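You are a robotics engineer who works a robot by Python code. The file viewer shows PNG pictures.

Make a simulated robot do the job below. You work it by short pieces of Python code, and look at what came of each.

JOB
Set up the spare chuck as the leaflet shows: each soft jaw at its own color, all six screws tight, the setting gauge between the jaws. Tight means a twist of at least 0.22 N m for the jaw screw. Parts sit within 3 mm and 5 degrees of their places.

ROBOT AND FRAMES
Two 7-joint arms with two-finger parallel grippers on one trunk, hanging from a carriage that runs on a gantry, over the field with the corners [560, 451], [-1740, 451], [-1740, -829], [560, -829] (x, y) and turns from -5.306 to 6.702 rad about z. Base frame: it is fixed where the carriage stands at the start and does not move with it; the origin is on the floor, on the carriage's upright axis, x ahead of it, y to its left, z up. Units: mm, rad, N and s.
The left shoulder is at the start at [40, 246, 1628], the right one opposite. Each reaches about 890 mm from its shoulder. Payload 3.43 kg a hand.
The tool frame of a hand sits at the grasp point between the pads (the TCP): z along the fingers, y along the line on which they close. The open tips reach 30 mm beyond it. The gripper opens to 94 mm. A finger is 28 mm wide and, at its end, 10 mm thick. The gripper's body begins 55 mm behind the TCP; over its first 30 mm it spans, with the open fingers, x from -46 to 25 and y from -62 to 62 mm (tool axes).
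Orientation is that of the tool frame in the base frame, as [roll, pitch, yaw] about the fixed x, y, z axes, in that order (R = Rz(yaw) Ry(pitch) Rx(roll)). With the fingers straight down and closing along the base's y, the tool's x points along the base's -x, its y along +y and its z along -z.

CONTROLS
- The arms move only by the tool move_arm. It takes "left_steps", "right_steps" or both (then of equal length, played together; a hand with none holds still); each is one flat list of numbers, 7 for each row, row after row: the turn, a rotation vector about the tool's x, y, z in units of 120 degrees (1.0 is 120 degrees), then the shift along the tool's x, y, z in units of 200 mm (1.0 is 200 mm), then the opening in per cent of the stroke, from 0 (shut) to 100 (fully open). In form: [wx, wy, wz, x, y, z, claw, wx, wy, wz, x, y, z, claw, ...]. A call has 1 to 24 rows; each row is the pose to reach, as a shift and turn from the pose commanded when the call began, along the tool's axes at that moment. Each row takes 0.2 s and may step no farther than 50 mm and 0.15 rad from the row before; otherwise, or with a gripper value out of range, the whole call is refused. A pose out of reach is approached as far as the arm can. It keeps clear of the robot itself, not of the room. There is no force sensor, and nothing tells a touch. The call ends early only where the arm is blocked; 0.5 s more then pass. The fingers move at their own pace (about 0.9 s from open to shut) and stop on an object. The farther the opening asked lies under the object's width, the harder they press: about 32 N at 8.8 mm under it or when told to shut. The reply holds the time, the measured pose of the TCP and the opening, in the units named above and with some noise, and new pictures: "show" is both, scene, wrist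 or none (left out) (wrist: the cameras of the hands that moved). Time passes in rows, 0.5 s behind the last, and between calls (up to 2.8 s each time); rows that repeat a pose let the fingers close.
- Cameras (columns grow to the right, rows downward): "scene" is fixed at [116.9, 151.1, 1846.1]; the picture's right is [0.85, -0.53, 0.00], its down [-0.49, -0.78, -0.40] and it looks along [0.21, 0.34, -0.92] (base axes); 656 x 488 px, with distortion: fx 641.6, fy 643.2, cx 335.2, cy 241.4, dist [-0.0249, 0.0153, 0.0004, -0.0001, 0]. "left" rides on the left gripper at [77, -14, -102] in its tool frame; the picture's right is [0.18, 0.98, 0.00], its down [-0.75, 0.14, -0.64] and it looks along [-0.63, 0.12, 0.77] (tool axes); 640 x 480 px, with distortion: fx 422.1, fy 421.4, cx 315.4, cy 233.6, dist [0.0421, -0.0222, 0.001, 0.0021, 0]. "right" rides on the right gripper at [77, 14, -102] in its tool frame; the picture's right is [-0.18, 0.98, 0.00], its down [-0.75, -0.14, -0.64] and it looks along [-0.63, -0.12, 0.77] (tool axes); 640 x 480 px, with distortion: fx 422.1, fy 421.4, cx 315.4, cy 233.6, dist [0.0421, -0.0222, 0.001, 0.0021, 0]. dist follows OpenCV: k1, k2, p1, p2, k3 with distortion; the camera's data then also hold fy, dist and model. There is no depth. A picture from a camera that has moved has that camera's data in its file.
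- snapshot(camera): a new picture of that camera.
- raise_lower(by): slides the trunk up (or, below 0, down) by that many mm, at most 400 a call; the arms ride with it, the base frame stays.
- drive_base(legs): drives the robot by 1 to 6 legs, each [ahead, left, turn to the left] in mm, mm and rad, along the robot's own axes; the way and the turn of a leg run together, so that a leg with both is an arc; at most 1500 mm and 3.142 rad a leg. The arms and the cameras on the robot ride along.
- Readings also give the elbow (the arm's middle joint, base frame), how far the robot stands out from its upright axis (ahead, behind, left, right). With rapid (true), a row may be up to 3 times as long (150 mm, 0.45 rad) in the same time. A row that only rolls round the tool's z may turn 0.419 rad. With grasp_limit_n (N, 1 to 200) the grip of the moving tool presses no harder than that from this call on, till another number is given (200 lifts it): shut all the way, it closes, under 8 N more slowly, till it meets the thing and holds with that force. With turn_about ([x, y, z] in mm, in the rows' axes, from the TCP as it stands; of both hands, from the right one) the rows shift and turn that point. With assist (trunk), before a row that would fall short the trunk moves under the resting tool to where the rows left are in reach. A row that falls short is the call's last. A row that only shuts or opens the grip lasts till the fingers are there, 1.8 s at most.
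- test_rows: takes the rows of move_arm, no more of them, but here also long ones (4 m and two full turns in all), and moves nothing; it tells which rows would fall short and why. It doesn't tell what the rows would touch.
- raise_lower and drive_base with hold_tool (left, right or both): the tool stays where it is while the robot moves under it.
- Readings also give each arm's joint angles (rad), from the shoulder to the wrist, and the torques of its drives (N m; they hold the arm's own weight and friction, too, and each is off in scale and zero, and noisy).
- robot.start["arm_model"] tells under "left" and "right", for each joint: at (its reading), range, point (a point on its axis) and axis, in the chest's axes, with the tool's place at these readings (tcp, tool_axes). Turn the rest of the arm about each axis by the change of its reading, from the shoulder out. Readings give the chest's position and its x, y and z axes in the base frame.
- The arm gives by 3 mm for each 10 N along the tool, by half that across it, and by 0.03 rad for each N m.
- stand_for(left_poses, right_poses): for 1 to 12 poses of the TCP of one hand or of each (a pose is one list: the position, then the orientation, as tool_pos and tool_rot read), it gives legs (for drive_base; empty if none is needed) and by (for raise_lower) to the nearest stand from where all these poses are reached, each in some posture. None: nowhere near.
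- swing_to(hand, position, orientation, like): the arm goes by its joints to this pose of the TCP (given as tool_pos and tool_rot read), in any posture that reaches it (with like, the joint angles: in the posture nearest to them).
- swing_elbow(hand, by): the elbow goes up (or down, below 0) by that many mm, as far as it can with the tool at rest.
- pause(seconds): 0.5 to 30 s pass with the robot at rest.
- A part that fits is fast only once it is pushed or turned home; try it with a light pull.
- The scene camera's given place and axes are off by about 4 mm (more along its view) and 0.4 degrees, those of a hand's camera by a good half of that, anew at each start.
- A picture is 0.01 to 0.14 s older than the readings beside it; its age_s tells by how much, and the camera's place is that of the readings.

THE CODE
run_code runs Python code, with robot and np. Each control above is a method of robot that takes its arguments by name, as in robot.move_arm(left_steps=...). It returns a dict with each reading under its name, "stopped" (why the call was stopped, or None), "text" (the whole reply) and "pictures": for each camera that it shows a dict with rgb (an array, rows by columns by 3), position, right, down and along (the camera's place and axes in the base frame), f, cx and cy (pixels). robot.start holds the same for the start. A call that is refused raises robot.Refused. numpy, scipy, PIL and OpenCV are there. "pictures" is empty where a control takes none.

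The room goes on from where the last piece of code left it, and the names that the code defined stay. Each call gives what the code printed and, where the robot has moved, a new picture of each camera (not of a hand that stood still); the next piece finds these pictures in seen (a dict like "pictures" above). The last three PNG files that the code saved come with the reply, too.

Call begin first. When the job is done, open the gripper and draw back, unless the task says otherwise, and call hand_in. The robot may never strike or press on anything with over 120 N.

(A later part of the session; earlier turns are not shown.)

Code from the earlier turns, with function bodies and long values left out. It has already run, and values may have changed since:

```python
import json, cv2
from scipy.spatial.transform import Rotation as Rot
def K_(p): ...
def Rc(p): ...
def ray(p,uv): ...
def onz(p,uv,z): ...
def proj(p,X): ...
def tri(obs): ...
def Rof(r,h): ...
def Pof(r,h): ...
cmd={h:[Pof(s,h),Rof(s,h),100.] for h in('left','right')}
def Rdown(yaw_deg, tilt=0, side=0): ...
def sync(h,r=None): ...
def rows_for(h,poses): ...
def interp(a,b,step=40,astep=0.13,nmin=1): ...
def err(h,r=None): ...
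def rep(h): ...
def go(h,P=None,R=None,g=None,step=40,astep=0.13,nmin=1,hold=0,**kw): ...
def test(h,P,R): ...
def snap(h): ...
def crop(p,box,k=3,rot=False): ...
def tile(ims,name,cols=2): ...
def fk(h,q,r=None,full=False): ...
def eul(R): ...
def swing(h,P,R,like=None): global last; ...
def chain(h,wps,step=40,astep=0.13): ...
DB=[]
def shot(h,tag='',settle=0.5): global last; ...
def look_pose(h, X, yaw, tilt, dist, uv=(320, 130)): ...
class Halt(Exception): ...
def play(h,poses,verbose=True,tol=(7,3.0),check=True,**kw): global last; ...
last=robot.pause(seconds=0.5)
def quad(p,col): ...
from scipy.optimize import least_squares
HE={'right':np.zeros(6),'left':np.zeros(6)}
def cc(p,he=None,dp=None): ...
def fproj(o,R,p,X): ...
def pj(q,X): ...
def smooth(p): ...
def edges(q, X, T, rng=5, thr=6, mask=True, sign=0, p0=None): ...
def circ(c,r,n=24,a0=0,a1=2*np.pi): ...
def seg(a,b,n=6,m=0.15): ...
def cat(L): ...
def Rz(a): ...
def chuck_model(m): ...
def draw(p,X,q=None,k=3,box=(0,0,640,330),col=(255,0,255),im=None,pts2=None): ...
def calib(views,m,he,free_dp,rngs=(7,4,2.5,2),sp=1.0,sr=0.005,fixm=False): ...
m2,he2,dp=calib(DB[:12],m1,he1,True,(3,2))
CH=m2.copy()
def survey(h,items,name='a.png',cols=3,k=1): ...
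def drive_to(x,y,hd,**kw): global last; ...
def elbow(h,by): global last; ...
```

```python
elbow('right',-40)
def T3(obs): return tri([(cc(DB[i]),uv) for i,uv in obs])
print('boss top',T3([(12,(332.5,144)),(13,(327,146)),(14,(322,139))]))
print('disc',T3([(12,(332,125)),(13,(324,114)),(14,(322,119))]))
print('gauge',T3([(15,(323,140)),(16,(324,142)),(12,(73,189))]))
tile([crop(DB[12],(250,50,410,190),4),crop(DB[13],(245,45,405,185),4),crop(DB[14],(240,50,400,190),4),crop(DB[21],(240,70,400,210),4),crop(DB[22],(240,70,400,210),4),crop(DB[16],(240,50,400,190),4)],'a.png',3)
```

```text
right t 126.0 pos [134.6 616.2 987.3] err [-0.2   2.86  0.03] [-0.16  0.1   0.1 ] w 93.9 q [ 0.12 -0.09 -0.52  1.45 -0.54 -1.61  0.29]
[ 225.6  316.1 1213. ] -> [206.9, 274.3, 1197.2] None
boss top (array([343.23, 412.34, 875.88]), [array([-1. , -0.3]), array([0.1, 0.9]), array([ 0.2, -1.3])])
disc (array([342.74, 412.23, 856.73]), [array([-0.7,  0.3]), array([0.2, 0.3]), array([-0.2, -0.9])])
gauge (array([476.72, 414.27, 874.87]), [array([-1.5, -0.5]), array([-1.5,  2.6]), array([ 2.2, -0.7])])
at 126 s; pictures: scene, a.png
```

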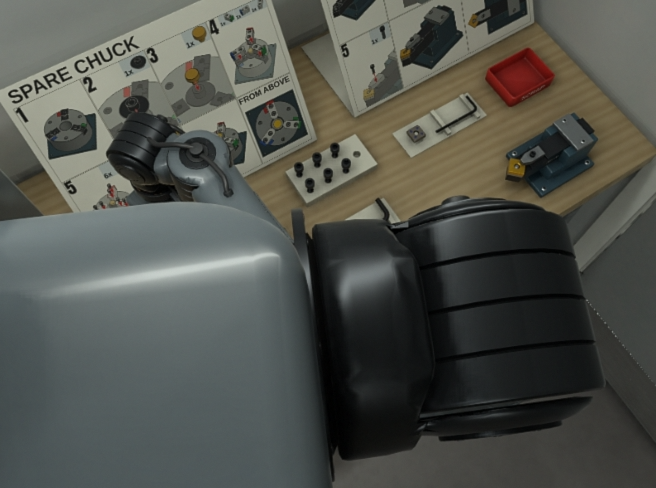

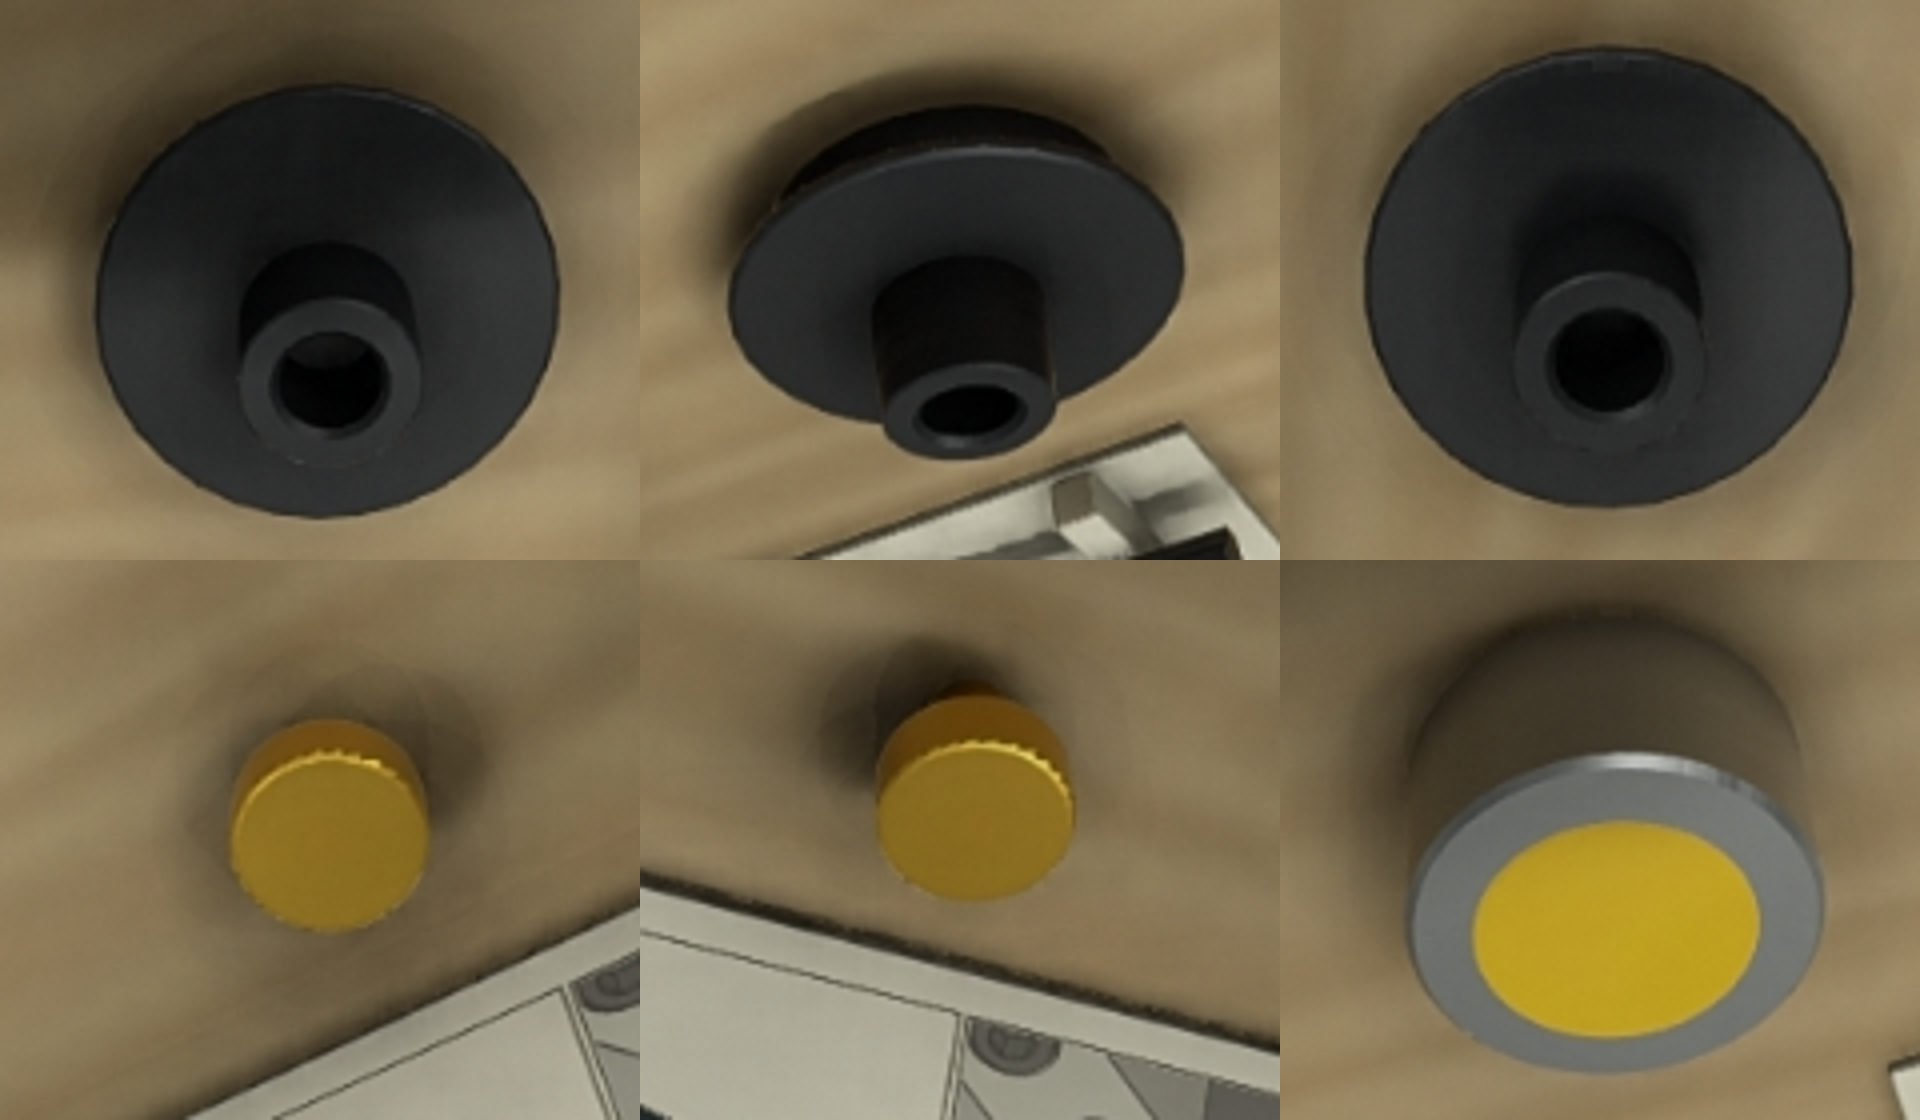

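```python
def fit(views,model,x0,sig=None,rngs=(5,3,2),thr=4,sp=0.6,sr=0.002,use_dp=True,mask=True,cams=None,verbose=True):
    x0=np.array(x0,float);x=x0.copy();n=len(views);nx=len(x);dp=np.zeros((n,6));sig=np.full(nx,1e3) if sig is None else np.array(sig,float)
    def cam(i,d): return cams[i] if cams is not None else cc(views[i],None,d if use_dp else None)
    if cams is not None: use_dp=False
    for rng in rngs:
        obs=[]
        for i,p in enumerate(views):
            q=cam(i,dp[i]);X,T=model(x,q);obs.append(edges(q,X,T,rng+1,thr,mask=mask,p0=p))
        def res(y):
            xx=y[:nx];d=y[nx:].reshape(-1,6) if use_dp else dp;out=[]
            for i,p in enumerate(views):
                idx,u,nn=obs[i]
                if len(idx)==0: continue
                q=cam(i,d[i]);X,_=model(xx,q);out.append(((pj(q,X[idx])-u)*nn).sum(1))
            out=np.concatenate(out);res.e=out
            out=np.sign(out)*np.sqrt(0.16*np.log1p(out**2/0.16))/0.4
            pr=[(xx-x0)/sig]
            if use_dp: pr+=[d[:,:3].ravel()/sr,d[:,3:].ravel()/sp]
            return np.concatenate([out]+pr)
        so=least_squares(res,np.r_[x,dp.ravel() if use_dp else []],x_scale='jac',max_nfev=30);x=so.x[:nx]
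        if use_dp: dp=so.x[nx:].reshape(-1,6)
        res(so.x)
    if verbose: print('fit n',len(res.e),'med',np.median(abs(res.e)).round(2),'x',x)
    fit.dp=dp;fit.e=res.e;fit.cams=[cam(i,dp[i]) for i in range(n)]
    return x
def stop_model(x,q): return cat([circ([x[0],x[1],x[2]],x[3],48),circ([x[0],x[1],x[4]],x[5],24)])
xs=fit(DB[12:15],stop_model,[342.8,412.3,858,27.5,876,10.2],thr=2)
ims=[draw(DB[12+i],stop_model(xs,0)[0],fit.cams[i],4,(245,45,405,185)) for i in range(3)]
print('btn',T3([(21,(322.5,141)),(22,(324,135.5)),(23,(149,125))]))
xg=fit([DB[15],DB[16],DB[12]],lambda x,q:circ(x[:3],x[3],40),[476.7,414.3,875,16.5]);
go('right',g=0,hold=5);p=shot('right');ims.append(crop(p,(200,40,520,320),2));print(p['w'])
go('right',g=100,hold=4)
tile(ims,'a.png',3)
```

```text
fit n 203 med 0.17 x [343.4  412.28 860.78  29.13 877.2   10.81]
btn (array([222.92, 658.72, 872.17]), [array([ 0.9, -0.2]), array([ 0. , -0.3]), array([-0.9, -0.2])])
fit n 116 med 0.06 x [476.79 414.54 875.71  16.04]
right t 128.5 pos [135.1 616.2 988.2] err [0.3  2.86 0.93] [-0.12 -0.01  0.1 ] w 0.1 q [ 0.12 -0.09 -0.52  1.45 -0.54 -1.61  0.29]
0.1
right t 131.2 pos [135.1 616.1 988.5] err [0.3  2.76 1.23] [-0.12 -0.01  0.1 ] w 93.7 q [ 0.12 -0.09 -0.52  1.45 -0.54 -1.61  0.29]
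at 131 s; pictures: scene, a.png
```

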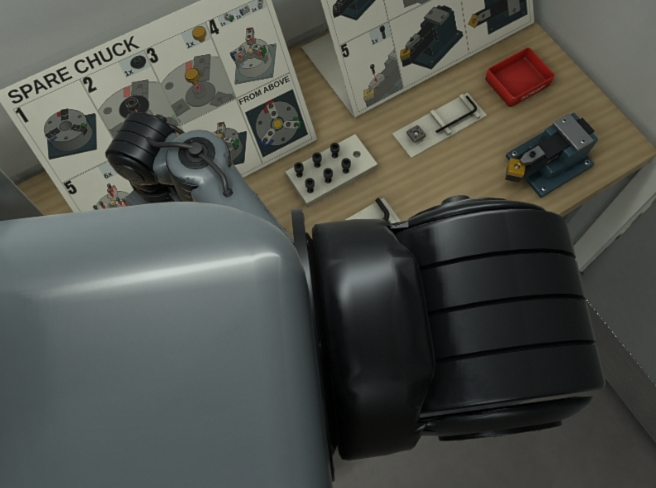

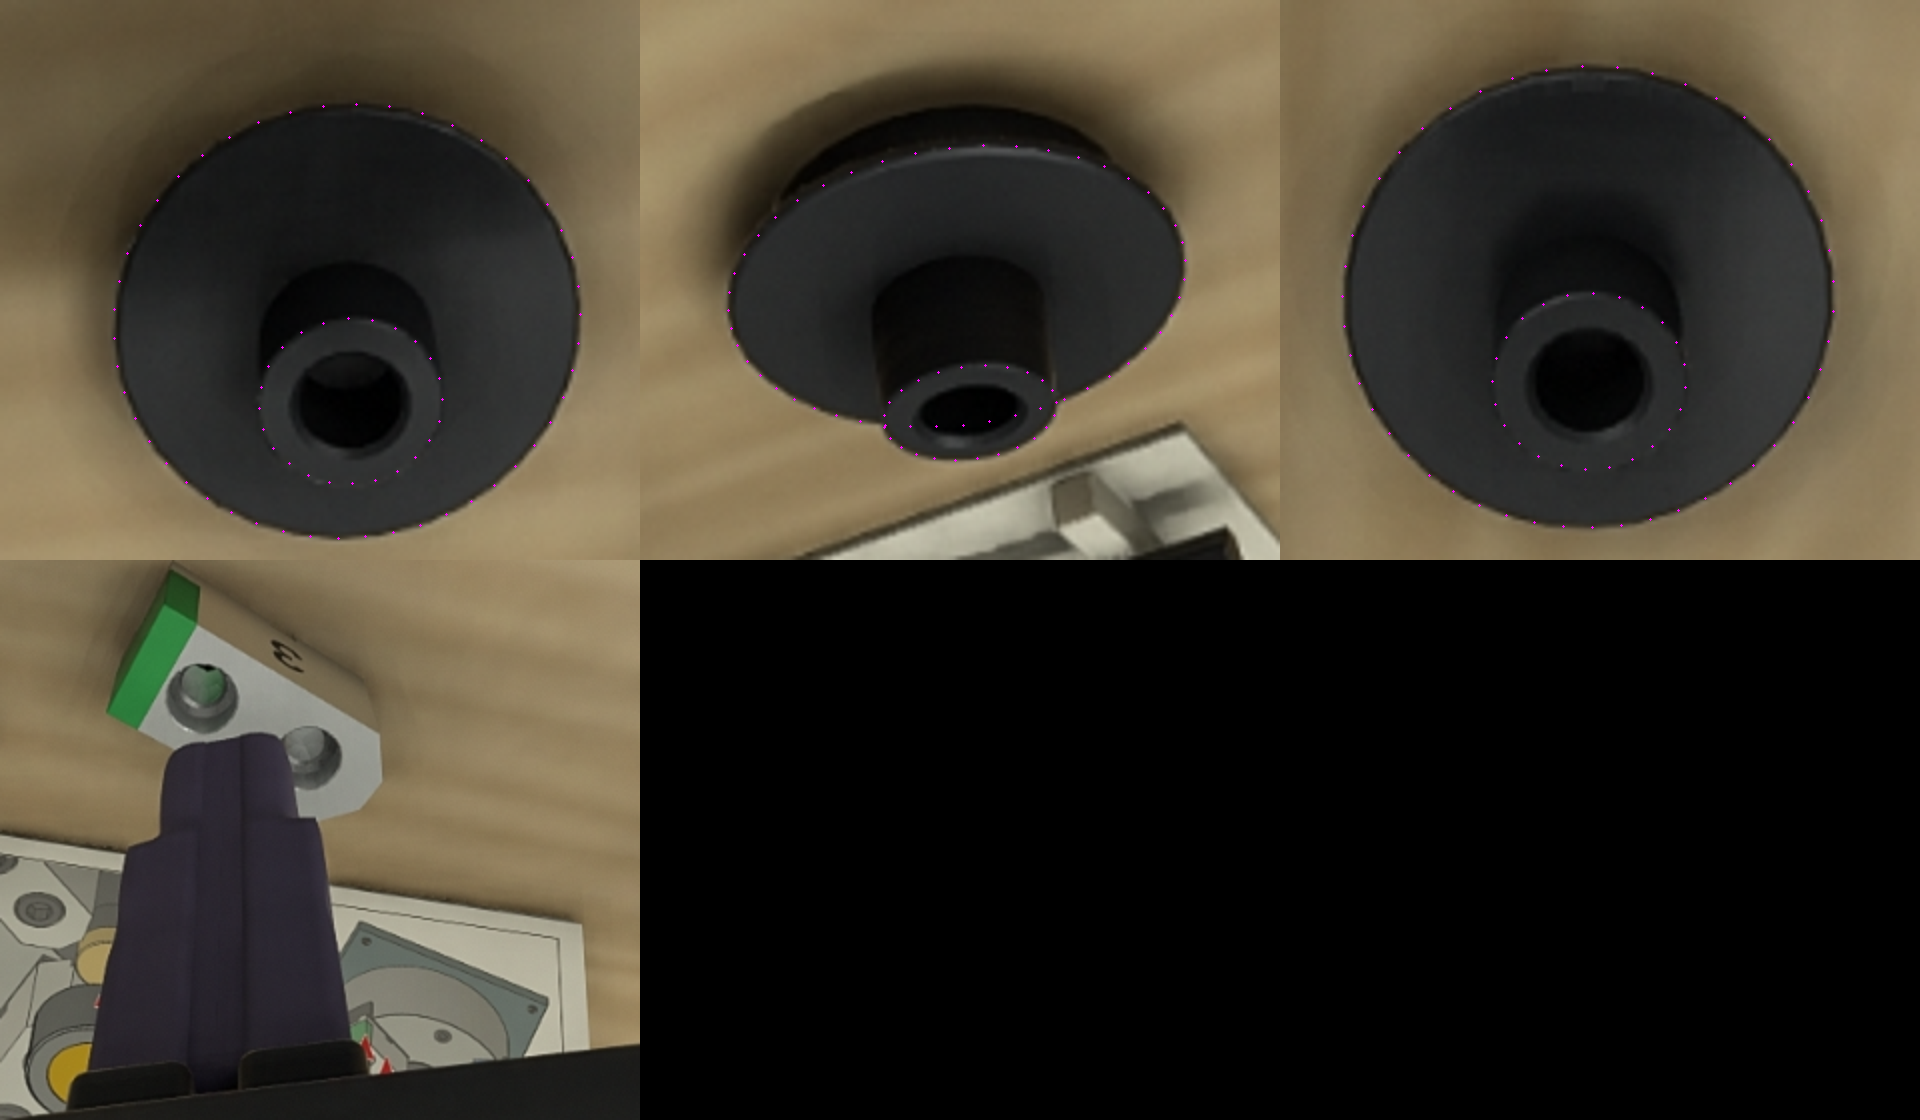

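```python
def toolcam(p):
    # camera in tool frame (corrected)
    h=p['h'];q=cc(p);o=dict(q);R=p['R']
    o['position']=TC[h][0]+TC[h][1]@HE[h][3:];Rr=TC[h][1]@Rot.from_rotvec(HE[h][:3]).as_matrix();o['right'],o['down'],o['along']=Rr.T;return o
def meanTC(h):
    V=[p for p in DB if p['h']==h]
    return np.mean([p['R'].T@(p['position']-p['P']) for p in V],0),Rot.from_matrix([p['R'].T@Rc(p) for p in V]).mean().as_matrix()
TC={'right':meanTC('right')};print(TC['right'][0],TC['right'][1].T.round(4).tolist())
tq=toolcam(DB[23])
def onplane(q,uv,n,d):
    o,v=ray(q,uv);n=np.array(n,float);return o+v*(d-n@o)/(n@v)
for uv,y in [((178,153),-47),((203,214),-47),((459,104),47),((457,175),47)]: print(uv,onplane(tq,uv,[0,1,0],y))
print('closed tip',onplane(tq,(311,129.5),[0,0,1],30))
def master_model(x,q):
    cx,cy,cz,psi=CH[:4];rbore,h,ri,ro,hw,s1,s2,rs=x;L=[circ([cx,cy,cz],rbore,36)]
    for k in range(3):
        R=Rz(psi+90+120*k);F=[seg([ri,-hw,h],[ri,hw,h],6),seg([ri,hw,h],[ri+20,hw,h],4),seg([ri+20,-hw,h],[ri,-hw,h],4),seg([ro,hw,h],[ro,-hw,h],6),circ([s1,0,h],rs,12),circ([s2,0,h],rs,12)]
        X,T=cat(F);L.append((X@R.T+[cx,cy,cz],T@R.T))
    return cat(L)
cams=[cc(DB[i],None,dp[i]) for i in range(12)]
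xm=fit(DB[:12],master_model,[25,3,30,88,15,45,75,5],cams=cams,thr=1.5,rngs=(6,4,3,2))
tile([draw(DB[i],master_model(xm,0)[0],cams[i],2.6,(140,0,500,270)) for i in (0,3,8,10)],'a.png')
```

```text
[  77.1    14.36 -102.27] [[-0.1843, 0.9829, -0.0], [-0.754, -0.1414, -0.6415], [-0.6305, -0.1182, 0.7671]]
(178, 153) [ 14.47 -47.    27.91]
(203, 214) [-11.14 -47.    26.11]
(459, 104) [16.21 47.   24.76]
(457, 175) [-9.42 47.   23.88]
closed tip [13.82 -0.23 30.  ]
fit n 1482 med 0.21 x [24.91  2.93 31.23 89.45 14.83 45.15 77.27  4.96]
at 131 s; pictures: a.png
```

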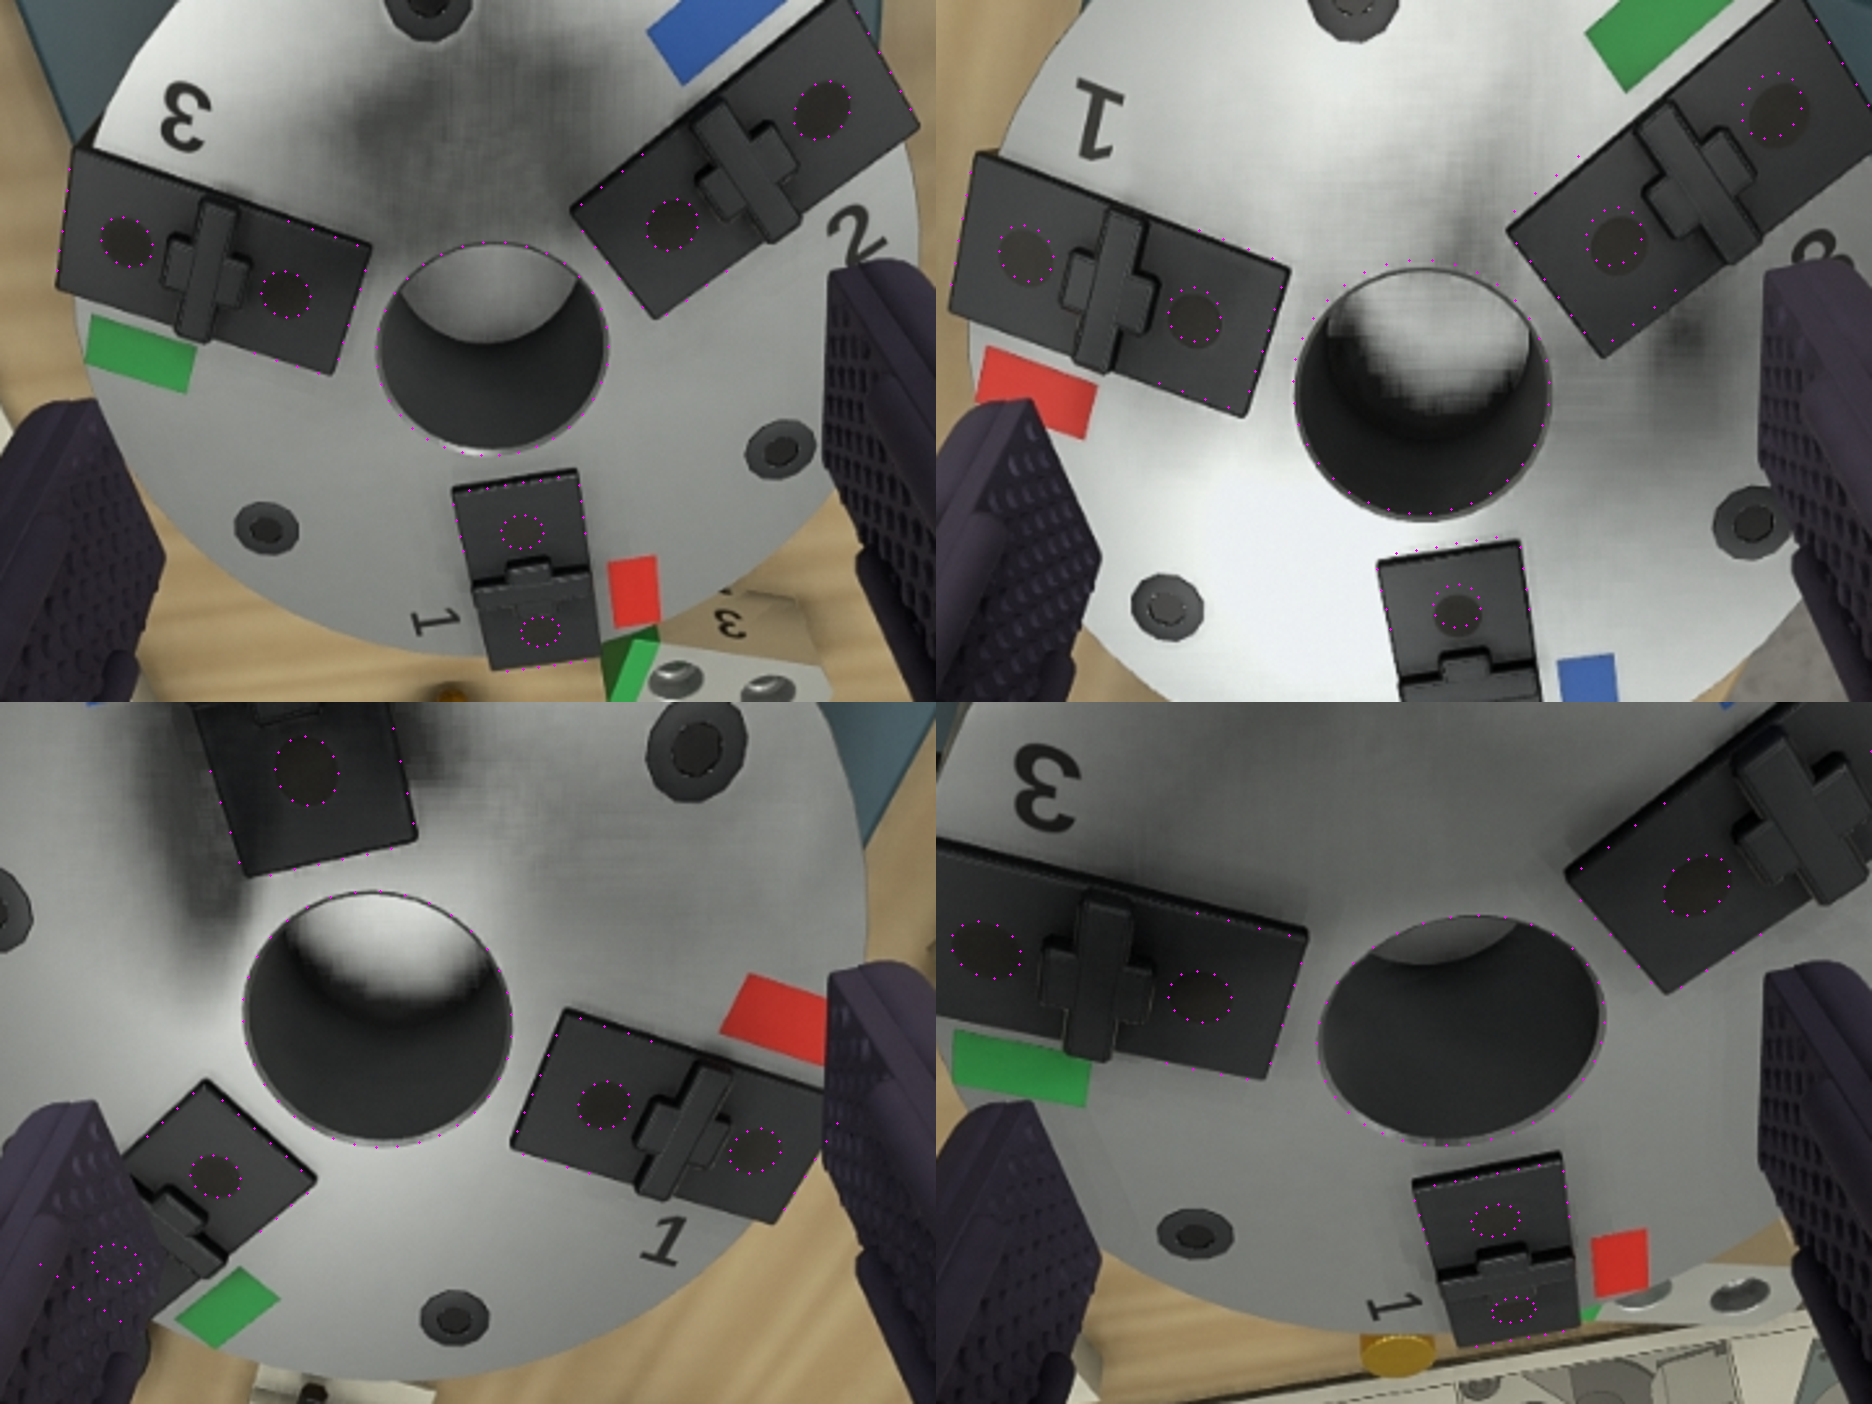

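```python
DIM=dict(Rb=70.,rb=7.9,r1=60.,r2=82.,l1=19.,l2=31.)
def chuck_local():
    L=[circ([0,0,0],24.85,36)];tags=['bore']*36
    for k in range(3):
        R=Rz(90+120*k);r1,r2,l1,l2=60,82,19,31;h=3
        F=[circ([35,70*np.sin(np.pi/3),0.1],7.9,20),seg([r1,l1,0],[r2,l1,0]),seg([r2,l2,0],[r1,l2,0]),seg([r1,l2,0],[r1,l1,0],4,.25),seg([r2,l1,0],[r2,l2,0],4,.25)]
        tags+=['bolt']*20+['patch']*20
        F+=[circ([45,0,h],4.95,12),circ([77,0,h],4.95,12)];tags+=['hole%d'%k]*24
        F+=[circ([0,0,0],RO,24,np.radians(16),np.radians(104))];tags+=['rim']*24
        X,T=cat(F);L.append((X@R.T,T@R.T))
    X,T=cat(L);return X,T,np.array(tags)
RO=89.3
XL,TL,TAG=chuck_local()
def chuck_model(m):
    R=Rz(m[3]);sel=TAG!='rim';return XL[sel]@R.T*m[4]+m[:3],TL[sel]@R.T
def calib(views,m,he,rngs=(6,4,2.5,1.5),sp=0.6,sr=0.0015,sigm=[100,100,100,10,0.005]):
    n=len(views);dp=np.zeros((n,6));nm=len(m);m_in=m.copy()
    for rng in rngs:
        X,T=chuck_model(m);obs=[edges(cc(p,he,dp[i]),X,T,rng+1,2.5,p0=p) for i,p in enumerate(views)]
        def res(x):
            mm=x[:nm];h=x[nm:nm+6];d=x[nm+6:].reshape(-1,6);X,_=chuck_model(mm);out=[]
            for i,p in enumerate(views):
                idx,u,nn=obs[i];out.append(((pj(cc(p,h,d[i]),X[idx])-u)*nn).sum(1))
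            res.o=out;out=np.concatenate(out);res.e=out;c=(rng/4)**2
            out=np.sign(out)*np.sqrt(c*np.log1p(out**2/c))/0.4
            return np.concatenate([out,h[:3]/0.004,h[3:]/2,(mm-m_in)/sigm,d[:,:3].ravel()/sr,d[:,3:].ravel()/sp])
        x=least_squares(res,np.r_[m,he,dp.ravel()],x_scale='jac',max_nfev=15).x;m=x[:nm];he=x[nm:nm+6];dp=x[nm+6:].reshape(-1,6)
        res(x)
    print([np.median(abs(o)).round(2).item() for o in res.o])
    return m,he,dp
m3,he3,dp3=calib(DB[:12],np.r_[CH[:4],1.0],he2);print(m3,m3[4].round(4),np.degrees(he3[:3]),he3[3:]);print(np.c_[np.degrees(dp3[:,:3]),dp3[:,3:]])
cams=[cc(DB[i],he3,dp3[i]) for i in range(12)]
fit(DB[:12],lambda x,q:cat([circ(m3[:3]+[0,0,x[1]],x[0],24,np.radians(106+120*k),np.radians(194+120*k)) for k in range(3)]),[89,0],cams=cams)
```

```text
[0.09, 0.1, 0.08, 0.09, 0.1, 0.07, 0.09, 0.09, 0.1, 0.08, 0.13, 0.11]
[180.42 475.37 934.91  -0.09   1.  ] 1.0018 [-0.1  -0.09 -0.07] [-0.78 -0.52  0.54]
[[-0.    0.04 -0.05 -0.17  0.35 -0.4 ]
 [ 0.03 -0.03 -0.01 -0.32 -0.42 -0.18]
 [-0.03  0.04  0.01 -0.43 -0.52  0.18]
 [ 0.03 -0.04  0.09  1.05  1.1  -0.64]
 [-0.05  0.03 -0.07 -0.09 -0.55  0.37]
 [ 0.05  0.03  0.01 -0.34  0.85  0.15]
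 [-0.02 -0.03 -0.01  0.39  0.17  1.41]
 [-0.05  0.04  0.02  0.07 -0.62  0.27]
 [ 0.02  0.02 -0.07 -0.17 -0.11 -0.51]
 [ 0.01  0.   -0.03 -0.28  0.19 -0.32]
 [-0.01 -0.07  0.04  1.11 -0.7  -0.72]
 [ 0.06  0.03  0.04 -0.82  0.26  0.41]]
fit n 446 med 0.13 x [87.69 -0.1 ]
at 131 s; pictures: none, as the robot has not moved
```

```python
HE['right']=he3;CH=m3.copy()
def fine(h,P,R=None,n=3,tol=0.35,rtol=0.2,g=None,verbose=True,**kw):
    # make the measured pose equal P,R
    P=np.array(P,float)
    for i in range(n):
        e=Pof(last,h)-P;w=Rot.from_matrix(Rof(last,h)@R.T).as_rotvec() if R is not None else np.zeros(3)
        if np.linalg.norm(e)<tol and np.degrees(np.linalg.norm(w))<rtol: break
        go(h,cmd[h][0]-e,Rot.from_rotvec(-w).as_matrix()@cmd[h][1],g,hold=1,verbose=False,**kw)
    e=Pof(last,h)-P;w=Rot.from_matrix(Rof(last,h)@R.T).as_rotvec() if R is not None else np.zeros(3)
    if verbose: print('fine',i,'res',e,np.degrees(w),'cmd-meas',cmd[h][0]-Pof(last,h))
def goto(h,P,R=None,g=None,**kw):
    R=cmd[h][1] if R is None else R
    go(h,P,R,g,verbose=False,**kw);fine(h,P,R)
xs=fit(DB[12:15],stop_model,xs,thr=2)
go('right',[160,590,1020],Rdown(95))
go('right',[343,420,1000],Rdown(70),g=60)
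goto('right',[xs[0],xs[1],925],Rdown(70))
p=shot('right');x=fit([p],stop_model,xs,sig=[9,9,.01,.01,.01,.01],use_dp=False,thr=2,mask=False)
draw(p,stop_model(x,0)[0],k=2.5).save('a.png');print(p['q'])
```

```text
fit n 205 med 0.16 x [343.32 412.28 860.43  29.06 876.81  10.8 ]
right t 132.3 pos [ 161.8  592.3 1021.1] err [1.8 2.3 1.1] [0.15 0.22 0.09] w 93.7 q [ 0.01 -0.09 -0.44  1.66 -0.47 -1.72  0.39]
right t 134.3 pos [342.2 420.2 999.2] err [-0.8  0.2 -0.8] [-0.01 -0.03 -0.12] w 56.5 q [-0.38 -0.09  0.16  2.01 -0.41 -1.62  0.14]
fine 2 res [ 0.88 -1.18 -0.3 ] [-0.1  -0.12 -0.24] cmd-meas [-0.03 -1.27 -0.9 ]
fit n 68 med 0.33 x [343.55 413.05 860.43  29.05 876.81  10.81]
[-0.38  0.03  0.09  1.8  -0.36 -1.41  0.21]
at 137 s; pictures: scene, right, a.png
```

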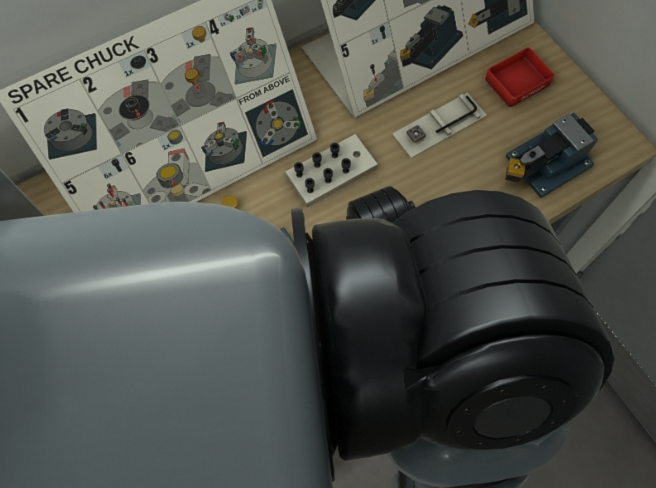

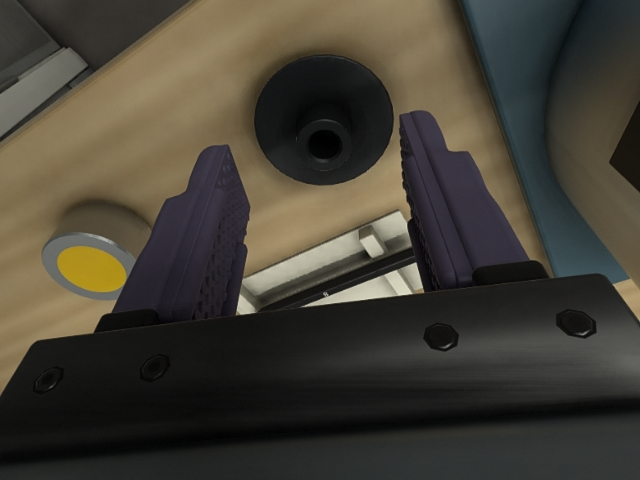

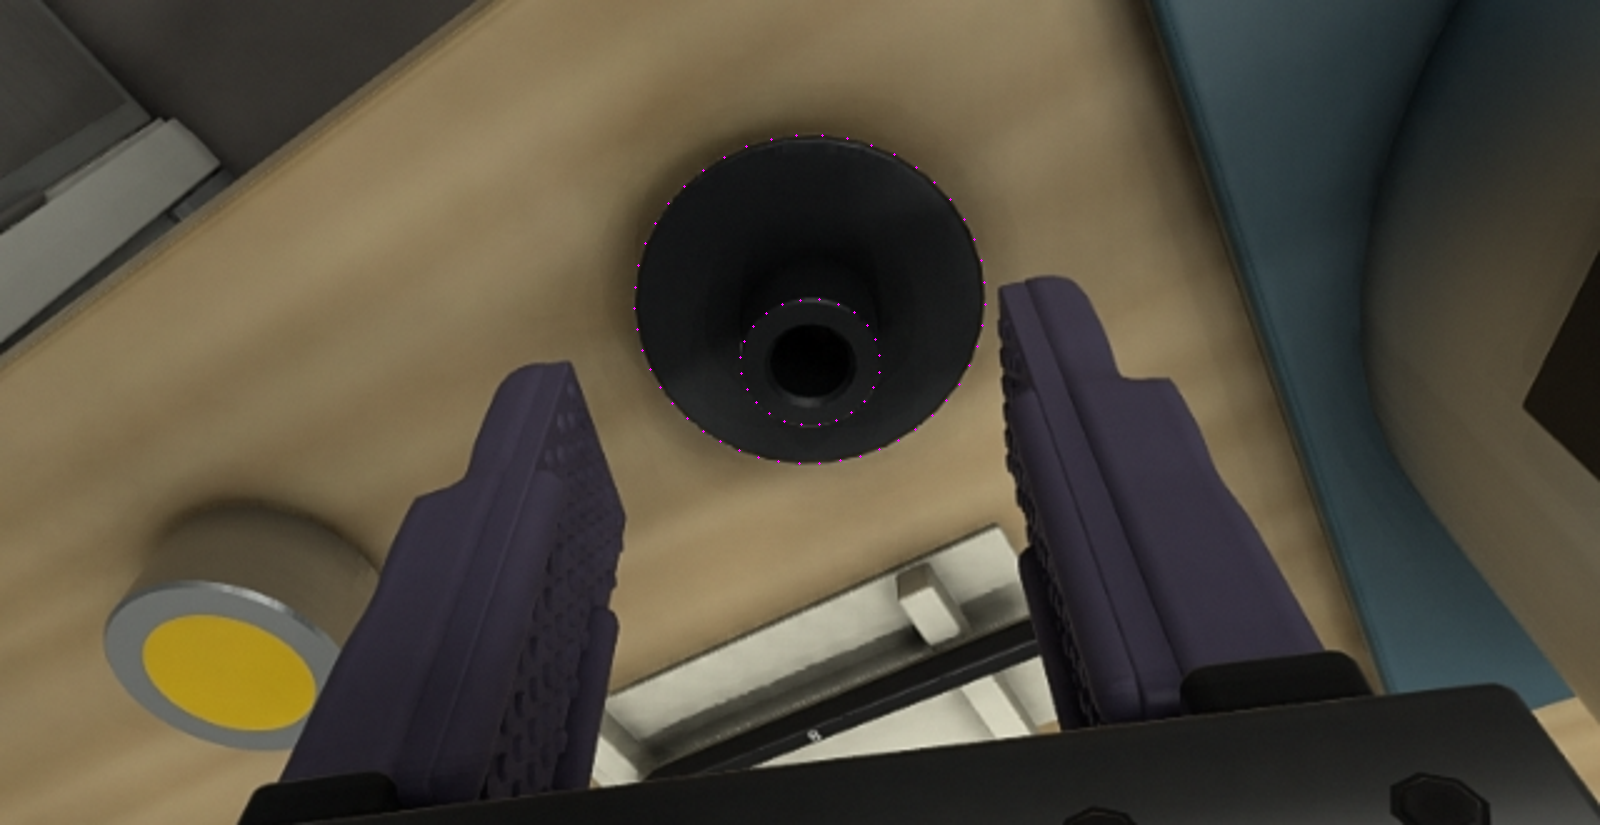

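```python
P0=cmd['right'][0].copy()
for ax in (0,1,2):
    out=[]
    for d in (0.5,1,1.5,2,2.5,3,2.5,2,1.5,1,0.5,0):
        v=np.zeros(3);v[ax]=d
        go('right',P0+v,hold=0,verbose=False);out.append(Pof(last,'right')-P0)
    print(ax);print(np.array(out).T)
```

```text
0
[[ 1.23  1.23  1.43  3.73  3.63  2.33  2.43  2.33  0.43  0.03  0.03  0.13]
 [ 2.47  1.87  0.97  3.27  3.27  0.67  2.47  2.07  1.67  0.97  1.17  1.27]
 [-0.5  -0.1   1.9   0.9   0.8   0.5  -0.8   0.2  -0.8  -0.    1.2   1.2 ]]
1
[[-0.47 -0.47 -0.67  0.53 -1.27 -1.07 -0.97 -0.97 -1.07  0.23  0.13  0.53]
 [ 2.47  2.17  3.57  2.57  4.57  4.57  4.57  4.57  4.57  2.67  2.97 -0.03]
 [ 0.2   0.2  -0.1  -0.   -0.6  -0.5  -0.5  -0.5  -0.5   0.1   0.1  -0.6 ]]
2
[[-1.37 -0.27 -0.27 -0.37  0.83  0.73  0.73  0.73 -1.27 -1.27 -0.67 -0.57]
 [ 0.57  2.87  2.67  2.67  1.17  1.07  1.07  1.07  1.27  1.07  1.67  1.77]
 [ 0.1   2.2   2.1   2.1   3.1   3.    2.9   3.    1.2   1.2   0.1   0.2 ]]
at 153 s; pictures: scene
```

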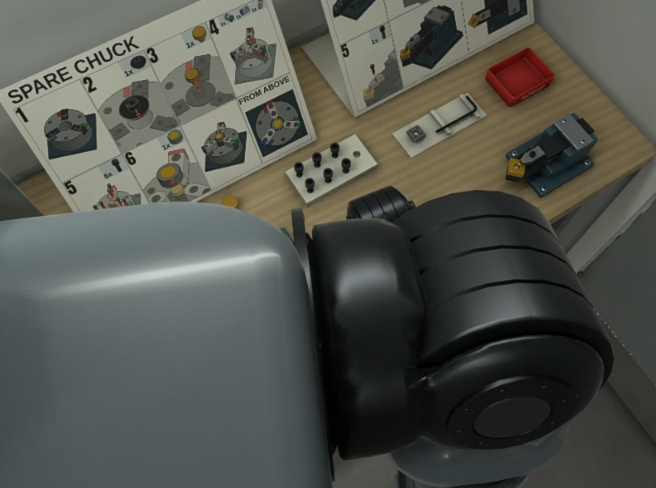

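```python
def rel_stop():
    p=shot('right',settle=0);DB.pop();q=toolcam(p)
    R=cmd['right'][1]
    # camera placed at the commanded pose
    w=dict(q);w['position']=R@q['position'];w['right'],w['down'],w['along']=R@q['right'],R@q['down'],R@q['along']
    c0=np.array([xs[0],xs[1],xs[2]])-Pof(last,'right')
    x=fit([p],lambda x,q:circ(x,xs[3],90),c0,cams=[w],mask=False,verbose=False)
    return np.array([xs[0],xs[1],xs[2]])-x
for ax in (0,1):
    out=[]
    for d in (0,0.5,1,1.5,2,2.5,3,2.5,2,1.5,1,0.5,0):
        v=np.zeros(3);v[ax]=d
        go('right',P0+v,hold=1,verbose=False);out.append(np.r_[Pof(last,'right')-P0,rel_stop()-P0])
    print(ax);print(np.array(out).T)
```

```text
0
[[-0.57  0.13  0.73  0.93  2.33  2.13  3.43  2.93  2.73  0.93  1.03 -0.37 -0.17]
 [ 1.77  0.77  0.47  0.67  1.07  0.97  1.77  1.07  1.07  0.97  1.07  1.27  1.27]
 [ 0.3  -1.1   0.6   0.7  -0.5  -0.5   0.5   0.4   0.3  -0.1  -0.   -0.1  -0.  ]
 [ 0.53  0.49  1.4   1.29  2.27  2.71  3.56  3.16  3.17  1.72  1.86  0.56  0.51]
 [ 0.98  0.89  0.45  0.72  0.84  1.13  1.11  1.13  1.35  0.75  1.06  0.84  0.66]
 [ 0.52 -0.64  0.42  0.17  0.09  0.14  0.05  0.06  0.09 -0.02  0.06  0.11  0.06]]
1
[[-0.17 -0.27 -0.37 -0.27  0.13  1.03  1.13  1.13  1.13  0.03 -0.07 -0.67  0.13]
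 [ 1.37  1.37  2.17  1.87  3.27  4.77  4.67  4.57  4.67  3.47  3.67  1.97  1.47]
 [-0.   -0.    0.5   0.5   0.2   0.1   0.1  -0.   -0.   -0.2  -0.2   0.5  -0.5 ]
 [ 0.49  0.46  0.05  0.2   0.65  0.39  0.52  0.51  0.48  0.92  0.79  0.11  0.67]
 [ 0.74  0.74  2.24  2.14  2.74  4.66  4.34  4.31  4.32  2.62  2.94  1.89  1.06]
 [ 0.07  0.06  0.12  0.07  0.05  0.16  0.05  0.06  0.07 -0.08 -0.03 -0.1  -0.01]]
at 167 s; pictures: scene
```

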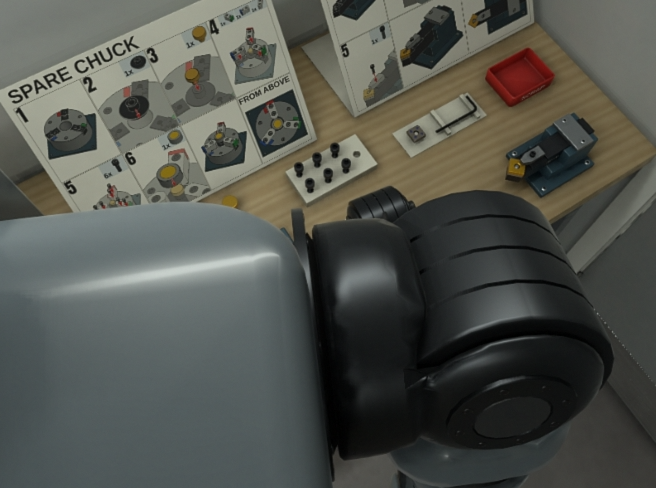

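```python
def gw(w): return w/94*100
off=np.array([0.5,1.0,0.0])   # true minus tracked command here
go('right',np.array([xs[0],xs[1],894.0])-off,step=10,hold=1)
go('right',g=0,hold=5)
p0_=shot('right')
go('right',cmd['right'][0]+[0,0,30],step=10)
p=shot('right')
tile([crop(p0_,(160,30,480,300),2.5),crop(p,(160,30,480,300),2.5)],'a.png')
```

```text
right t 167.6 pos [342.2 411.9 892.6] err [-0.62  0.62 -1.4 ] [ 0.12  0.   -0.15] w 56.5 q [-0.36  0.07  0.04  1.69 -0.32 -1.32  0.23]
right t 169.6 pos [342.3 411.7 892.6] err [-0.52  0.42 -1.4 ] [ 0.16  0.11 -0.15] w 21.2 q [-0.36  0.07  0.04  1.69 -0.32 -1.32  0.23]
right t 171.1 pos [343.4 413.1 924.5] err [0.58 1.82 0.5 ] [ 0.12  0.   -0.15] w 21.2 q [-0.38  0.03  0.08  1.8  -0.36 -1.41  0.21]
at 172 s; pictures: scene, right, a.png
```

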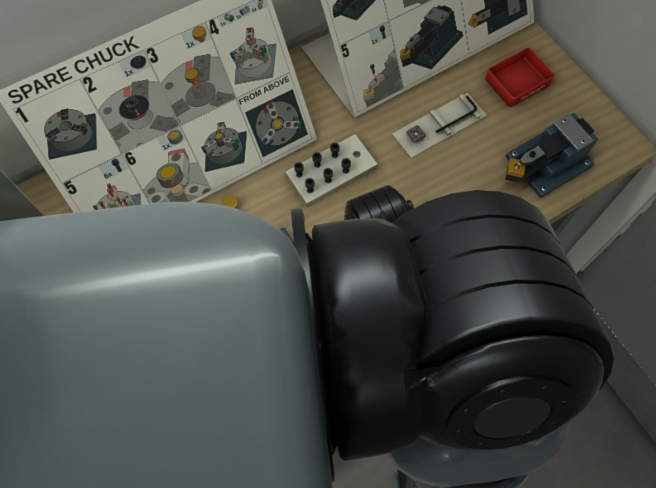

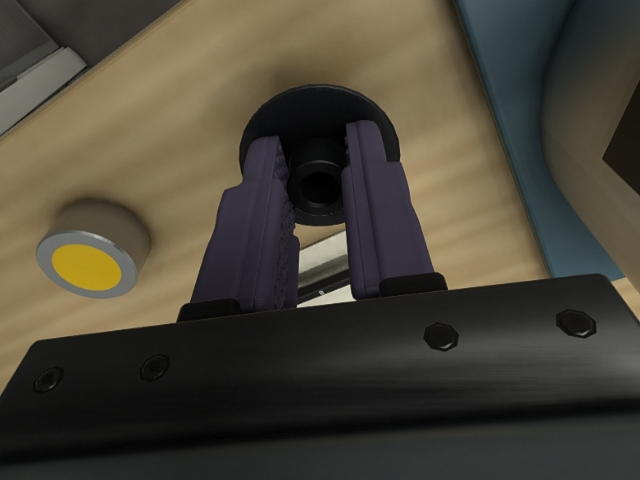

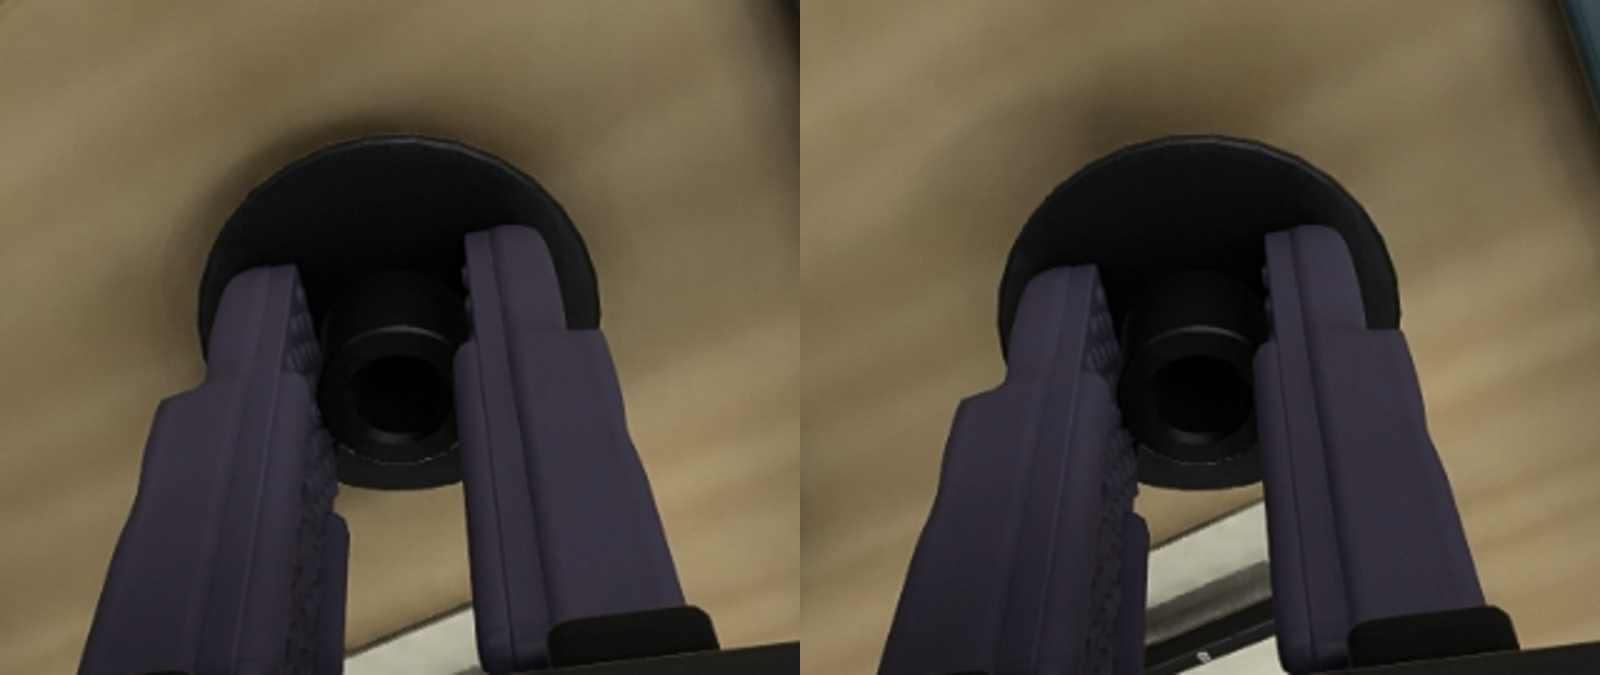

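```python
def box(x0,x1,y0,y1,z0,z1): return np.array([[x,y,z] for x in(x0,x1) for y in(y0,y1) for z in(z0,z1)],float)
def hullmask(m,q,X,grow=3):
    t=np.zeros_like(m);cv2.fillConvexPoly(t,cv2.convexHull(np.round(pj(q,X)).astype(np.int32)),1)
    if grow: t=cv2.dilate(t,np.ones((2*grow+1,2*grow+1),np.uint8))
    m[t>0]=0;return m
def gmask(p,held=(),world=(),q=None):
    m=np.ones((480,640),np.uint8);tq=toolcam(p);w=p['w']/2
    body={'right':[(0,335),(640,262),(640,480),(0,480)],'left':[(0,250),(640,322),(640,480),(0,480)]}[p['h']]
    cv2.fillPoly(m,[np.array(body)],0)
    for sg in(-1,1):
        hullmask(m,tq,box(-14,14,sg*(w-0.5),sg*(w+12),10,30.5));hullmask(m,tq,box(-14,15,sg*(w-0.5),sg*(w+18),-50,12));hullmask(m,tq,box(-14,17,sg*(w+2),sg*(w+21),-55,-38))
    for X in held: hullmask(m,tq,X)
    for X in world: hullmask(m,q or cc(p),X)
    return m
def cyl(c,r,z0,z1): return np.vstack([circ([c[0],c[1],z0],r,24)[0],circ([c[0],c[1],z1],r,24)[0]])
def chuck_world(ex=()):
    X=XL.copy();X[TAG=='rim']*=87.7/RO;sel=~np.isin(TAG,list(ex));R=Rz(CH[3]);return X[sel]@R.T+CH[:3],TL[sel]@R.T
def locate(p,mask=True,ex=(),extra=None,rngs=(6,4,2.5,1.5),sp=1.0,sr=0.002,verbose=True):
    X,T=chuck_world(ex)
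    if extra is not None: X,T=cat([(X,T),extra])
    d=np.zeros(6)
    for rng in rngs:
        idx,u,nn=edges(cc(p,None,d),X,T,rng+1,2.5,mask=mask,p0=p);c=(rng/4)**2
        def res(d):
            e=((pj(cc(p,None,d),X[idx])-u)*nn).sum(1);res.e=e
            return np.r_[np.sign(e)*np.sqrt(c*np.log1p(e**2/c))/0.4,d[:3]/sr,d[3:]/sp]
        d=least_squares(res,d,x_scale='jac').x;res(d)
    p['dp']=d;p['Pt']=p['P']+d[3:];p['Rt']=Rot.from_rotvec(d[:3]).as_matrix()@p['R'];locate.X=X[idx]
    if verbose: print('locate n',len(idx),'med',np.median(abs(res.e)).round(2),'dp',np.degrees(d[:3]),d[3:])
    return cc(p,None,d)
xh=fit([p],lambda x,q:circ(x,xs[3],120),[0,0,33],cams=[toolcam(p)],mask=gmask(p))
go('right',[343,420,1010])
go('right',[CH[0],CH[1],1010],Rdown(75))
go('right',[CH[0],CH[1],988],step=10)
p=shot('right');M=gmask(p,[cyl(xh,30,30,36)]);q=locate(p,M,ex=['bore'])
xh=fit([p],lambda x,q:circ(x,xs[3],120),xh,cams=[toolcam(p)],mask=gmask(p))
print('disc-chuck',p['Pt']+p['Rt']@xh-CH[:3])
draw(p,locate.X,q,2.5).save('a.png')
```

```text
fit n 63 med 0.16 x [-0.56  0.12 32.31]
right t 172.7 pos [ 341.4  421.4 1009.4] err [-1.6  1.4 -0.6] [ 0.01  0.04 -0.15] w 21.2 q [-0.38 -0.1   0.17  2.04 -0.4  -1.66  0.13]
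right t 174.1 pos [ 180.6  476.3 1008.8] err [ 0.18  0.93 -1.2 ] [ 0.19  0.04 -0.31] w 21.2 q [-0.29  0.1  -0.45  1.97 -0.33 -1.67  0.63]
right t 175.0 pos [180.2 477.2 988.3] err [-0.22  1.83  0.3 ] [ 0.19  0.04 -0.31] w 21.2 q [-0.27  0.13 -0.47  1.91 -0.33 -1.61  0.64]
locate n 110 med 0.15 dp [ 0.1   0.   -0.01] [ 0.85  0.04 -0.32]
fit n 59 med 0.38 x [-0.7  -0.02 32.38]
disc-chuck [ 0.71  2.81 20.79]
at 176 s; pictures: scene, right, a.png
```

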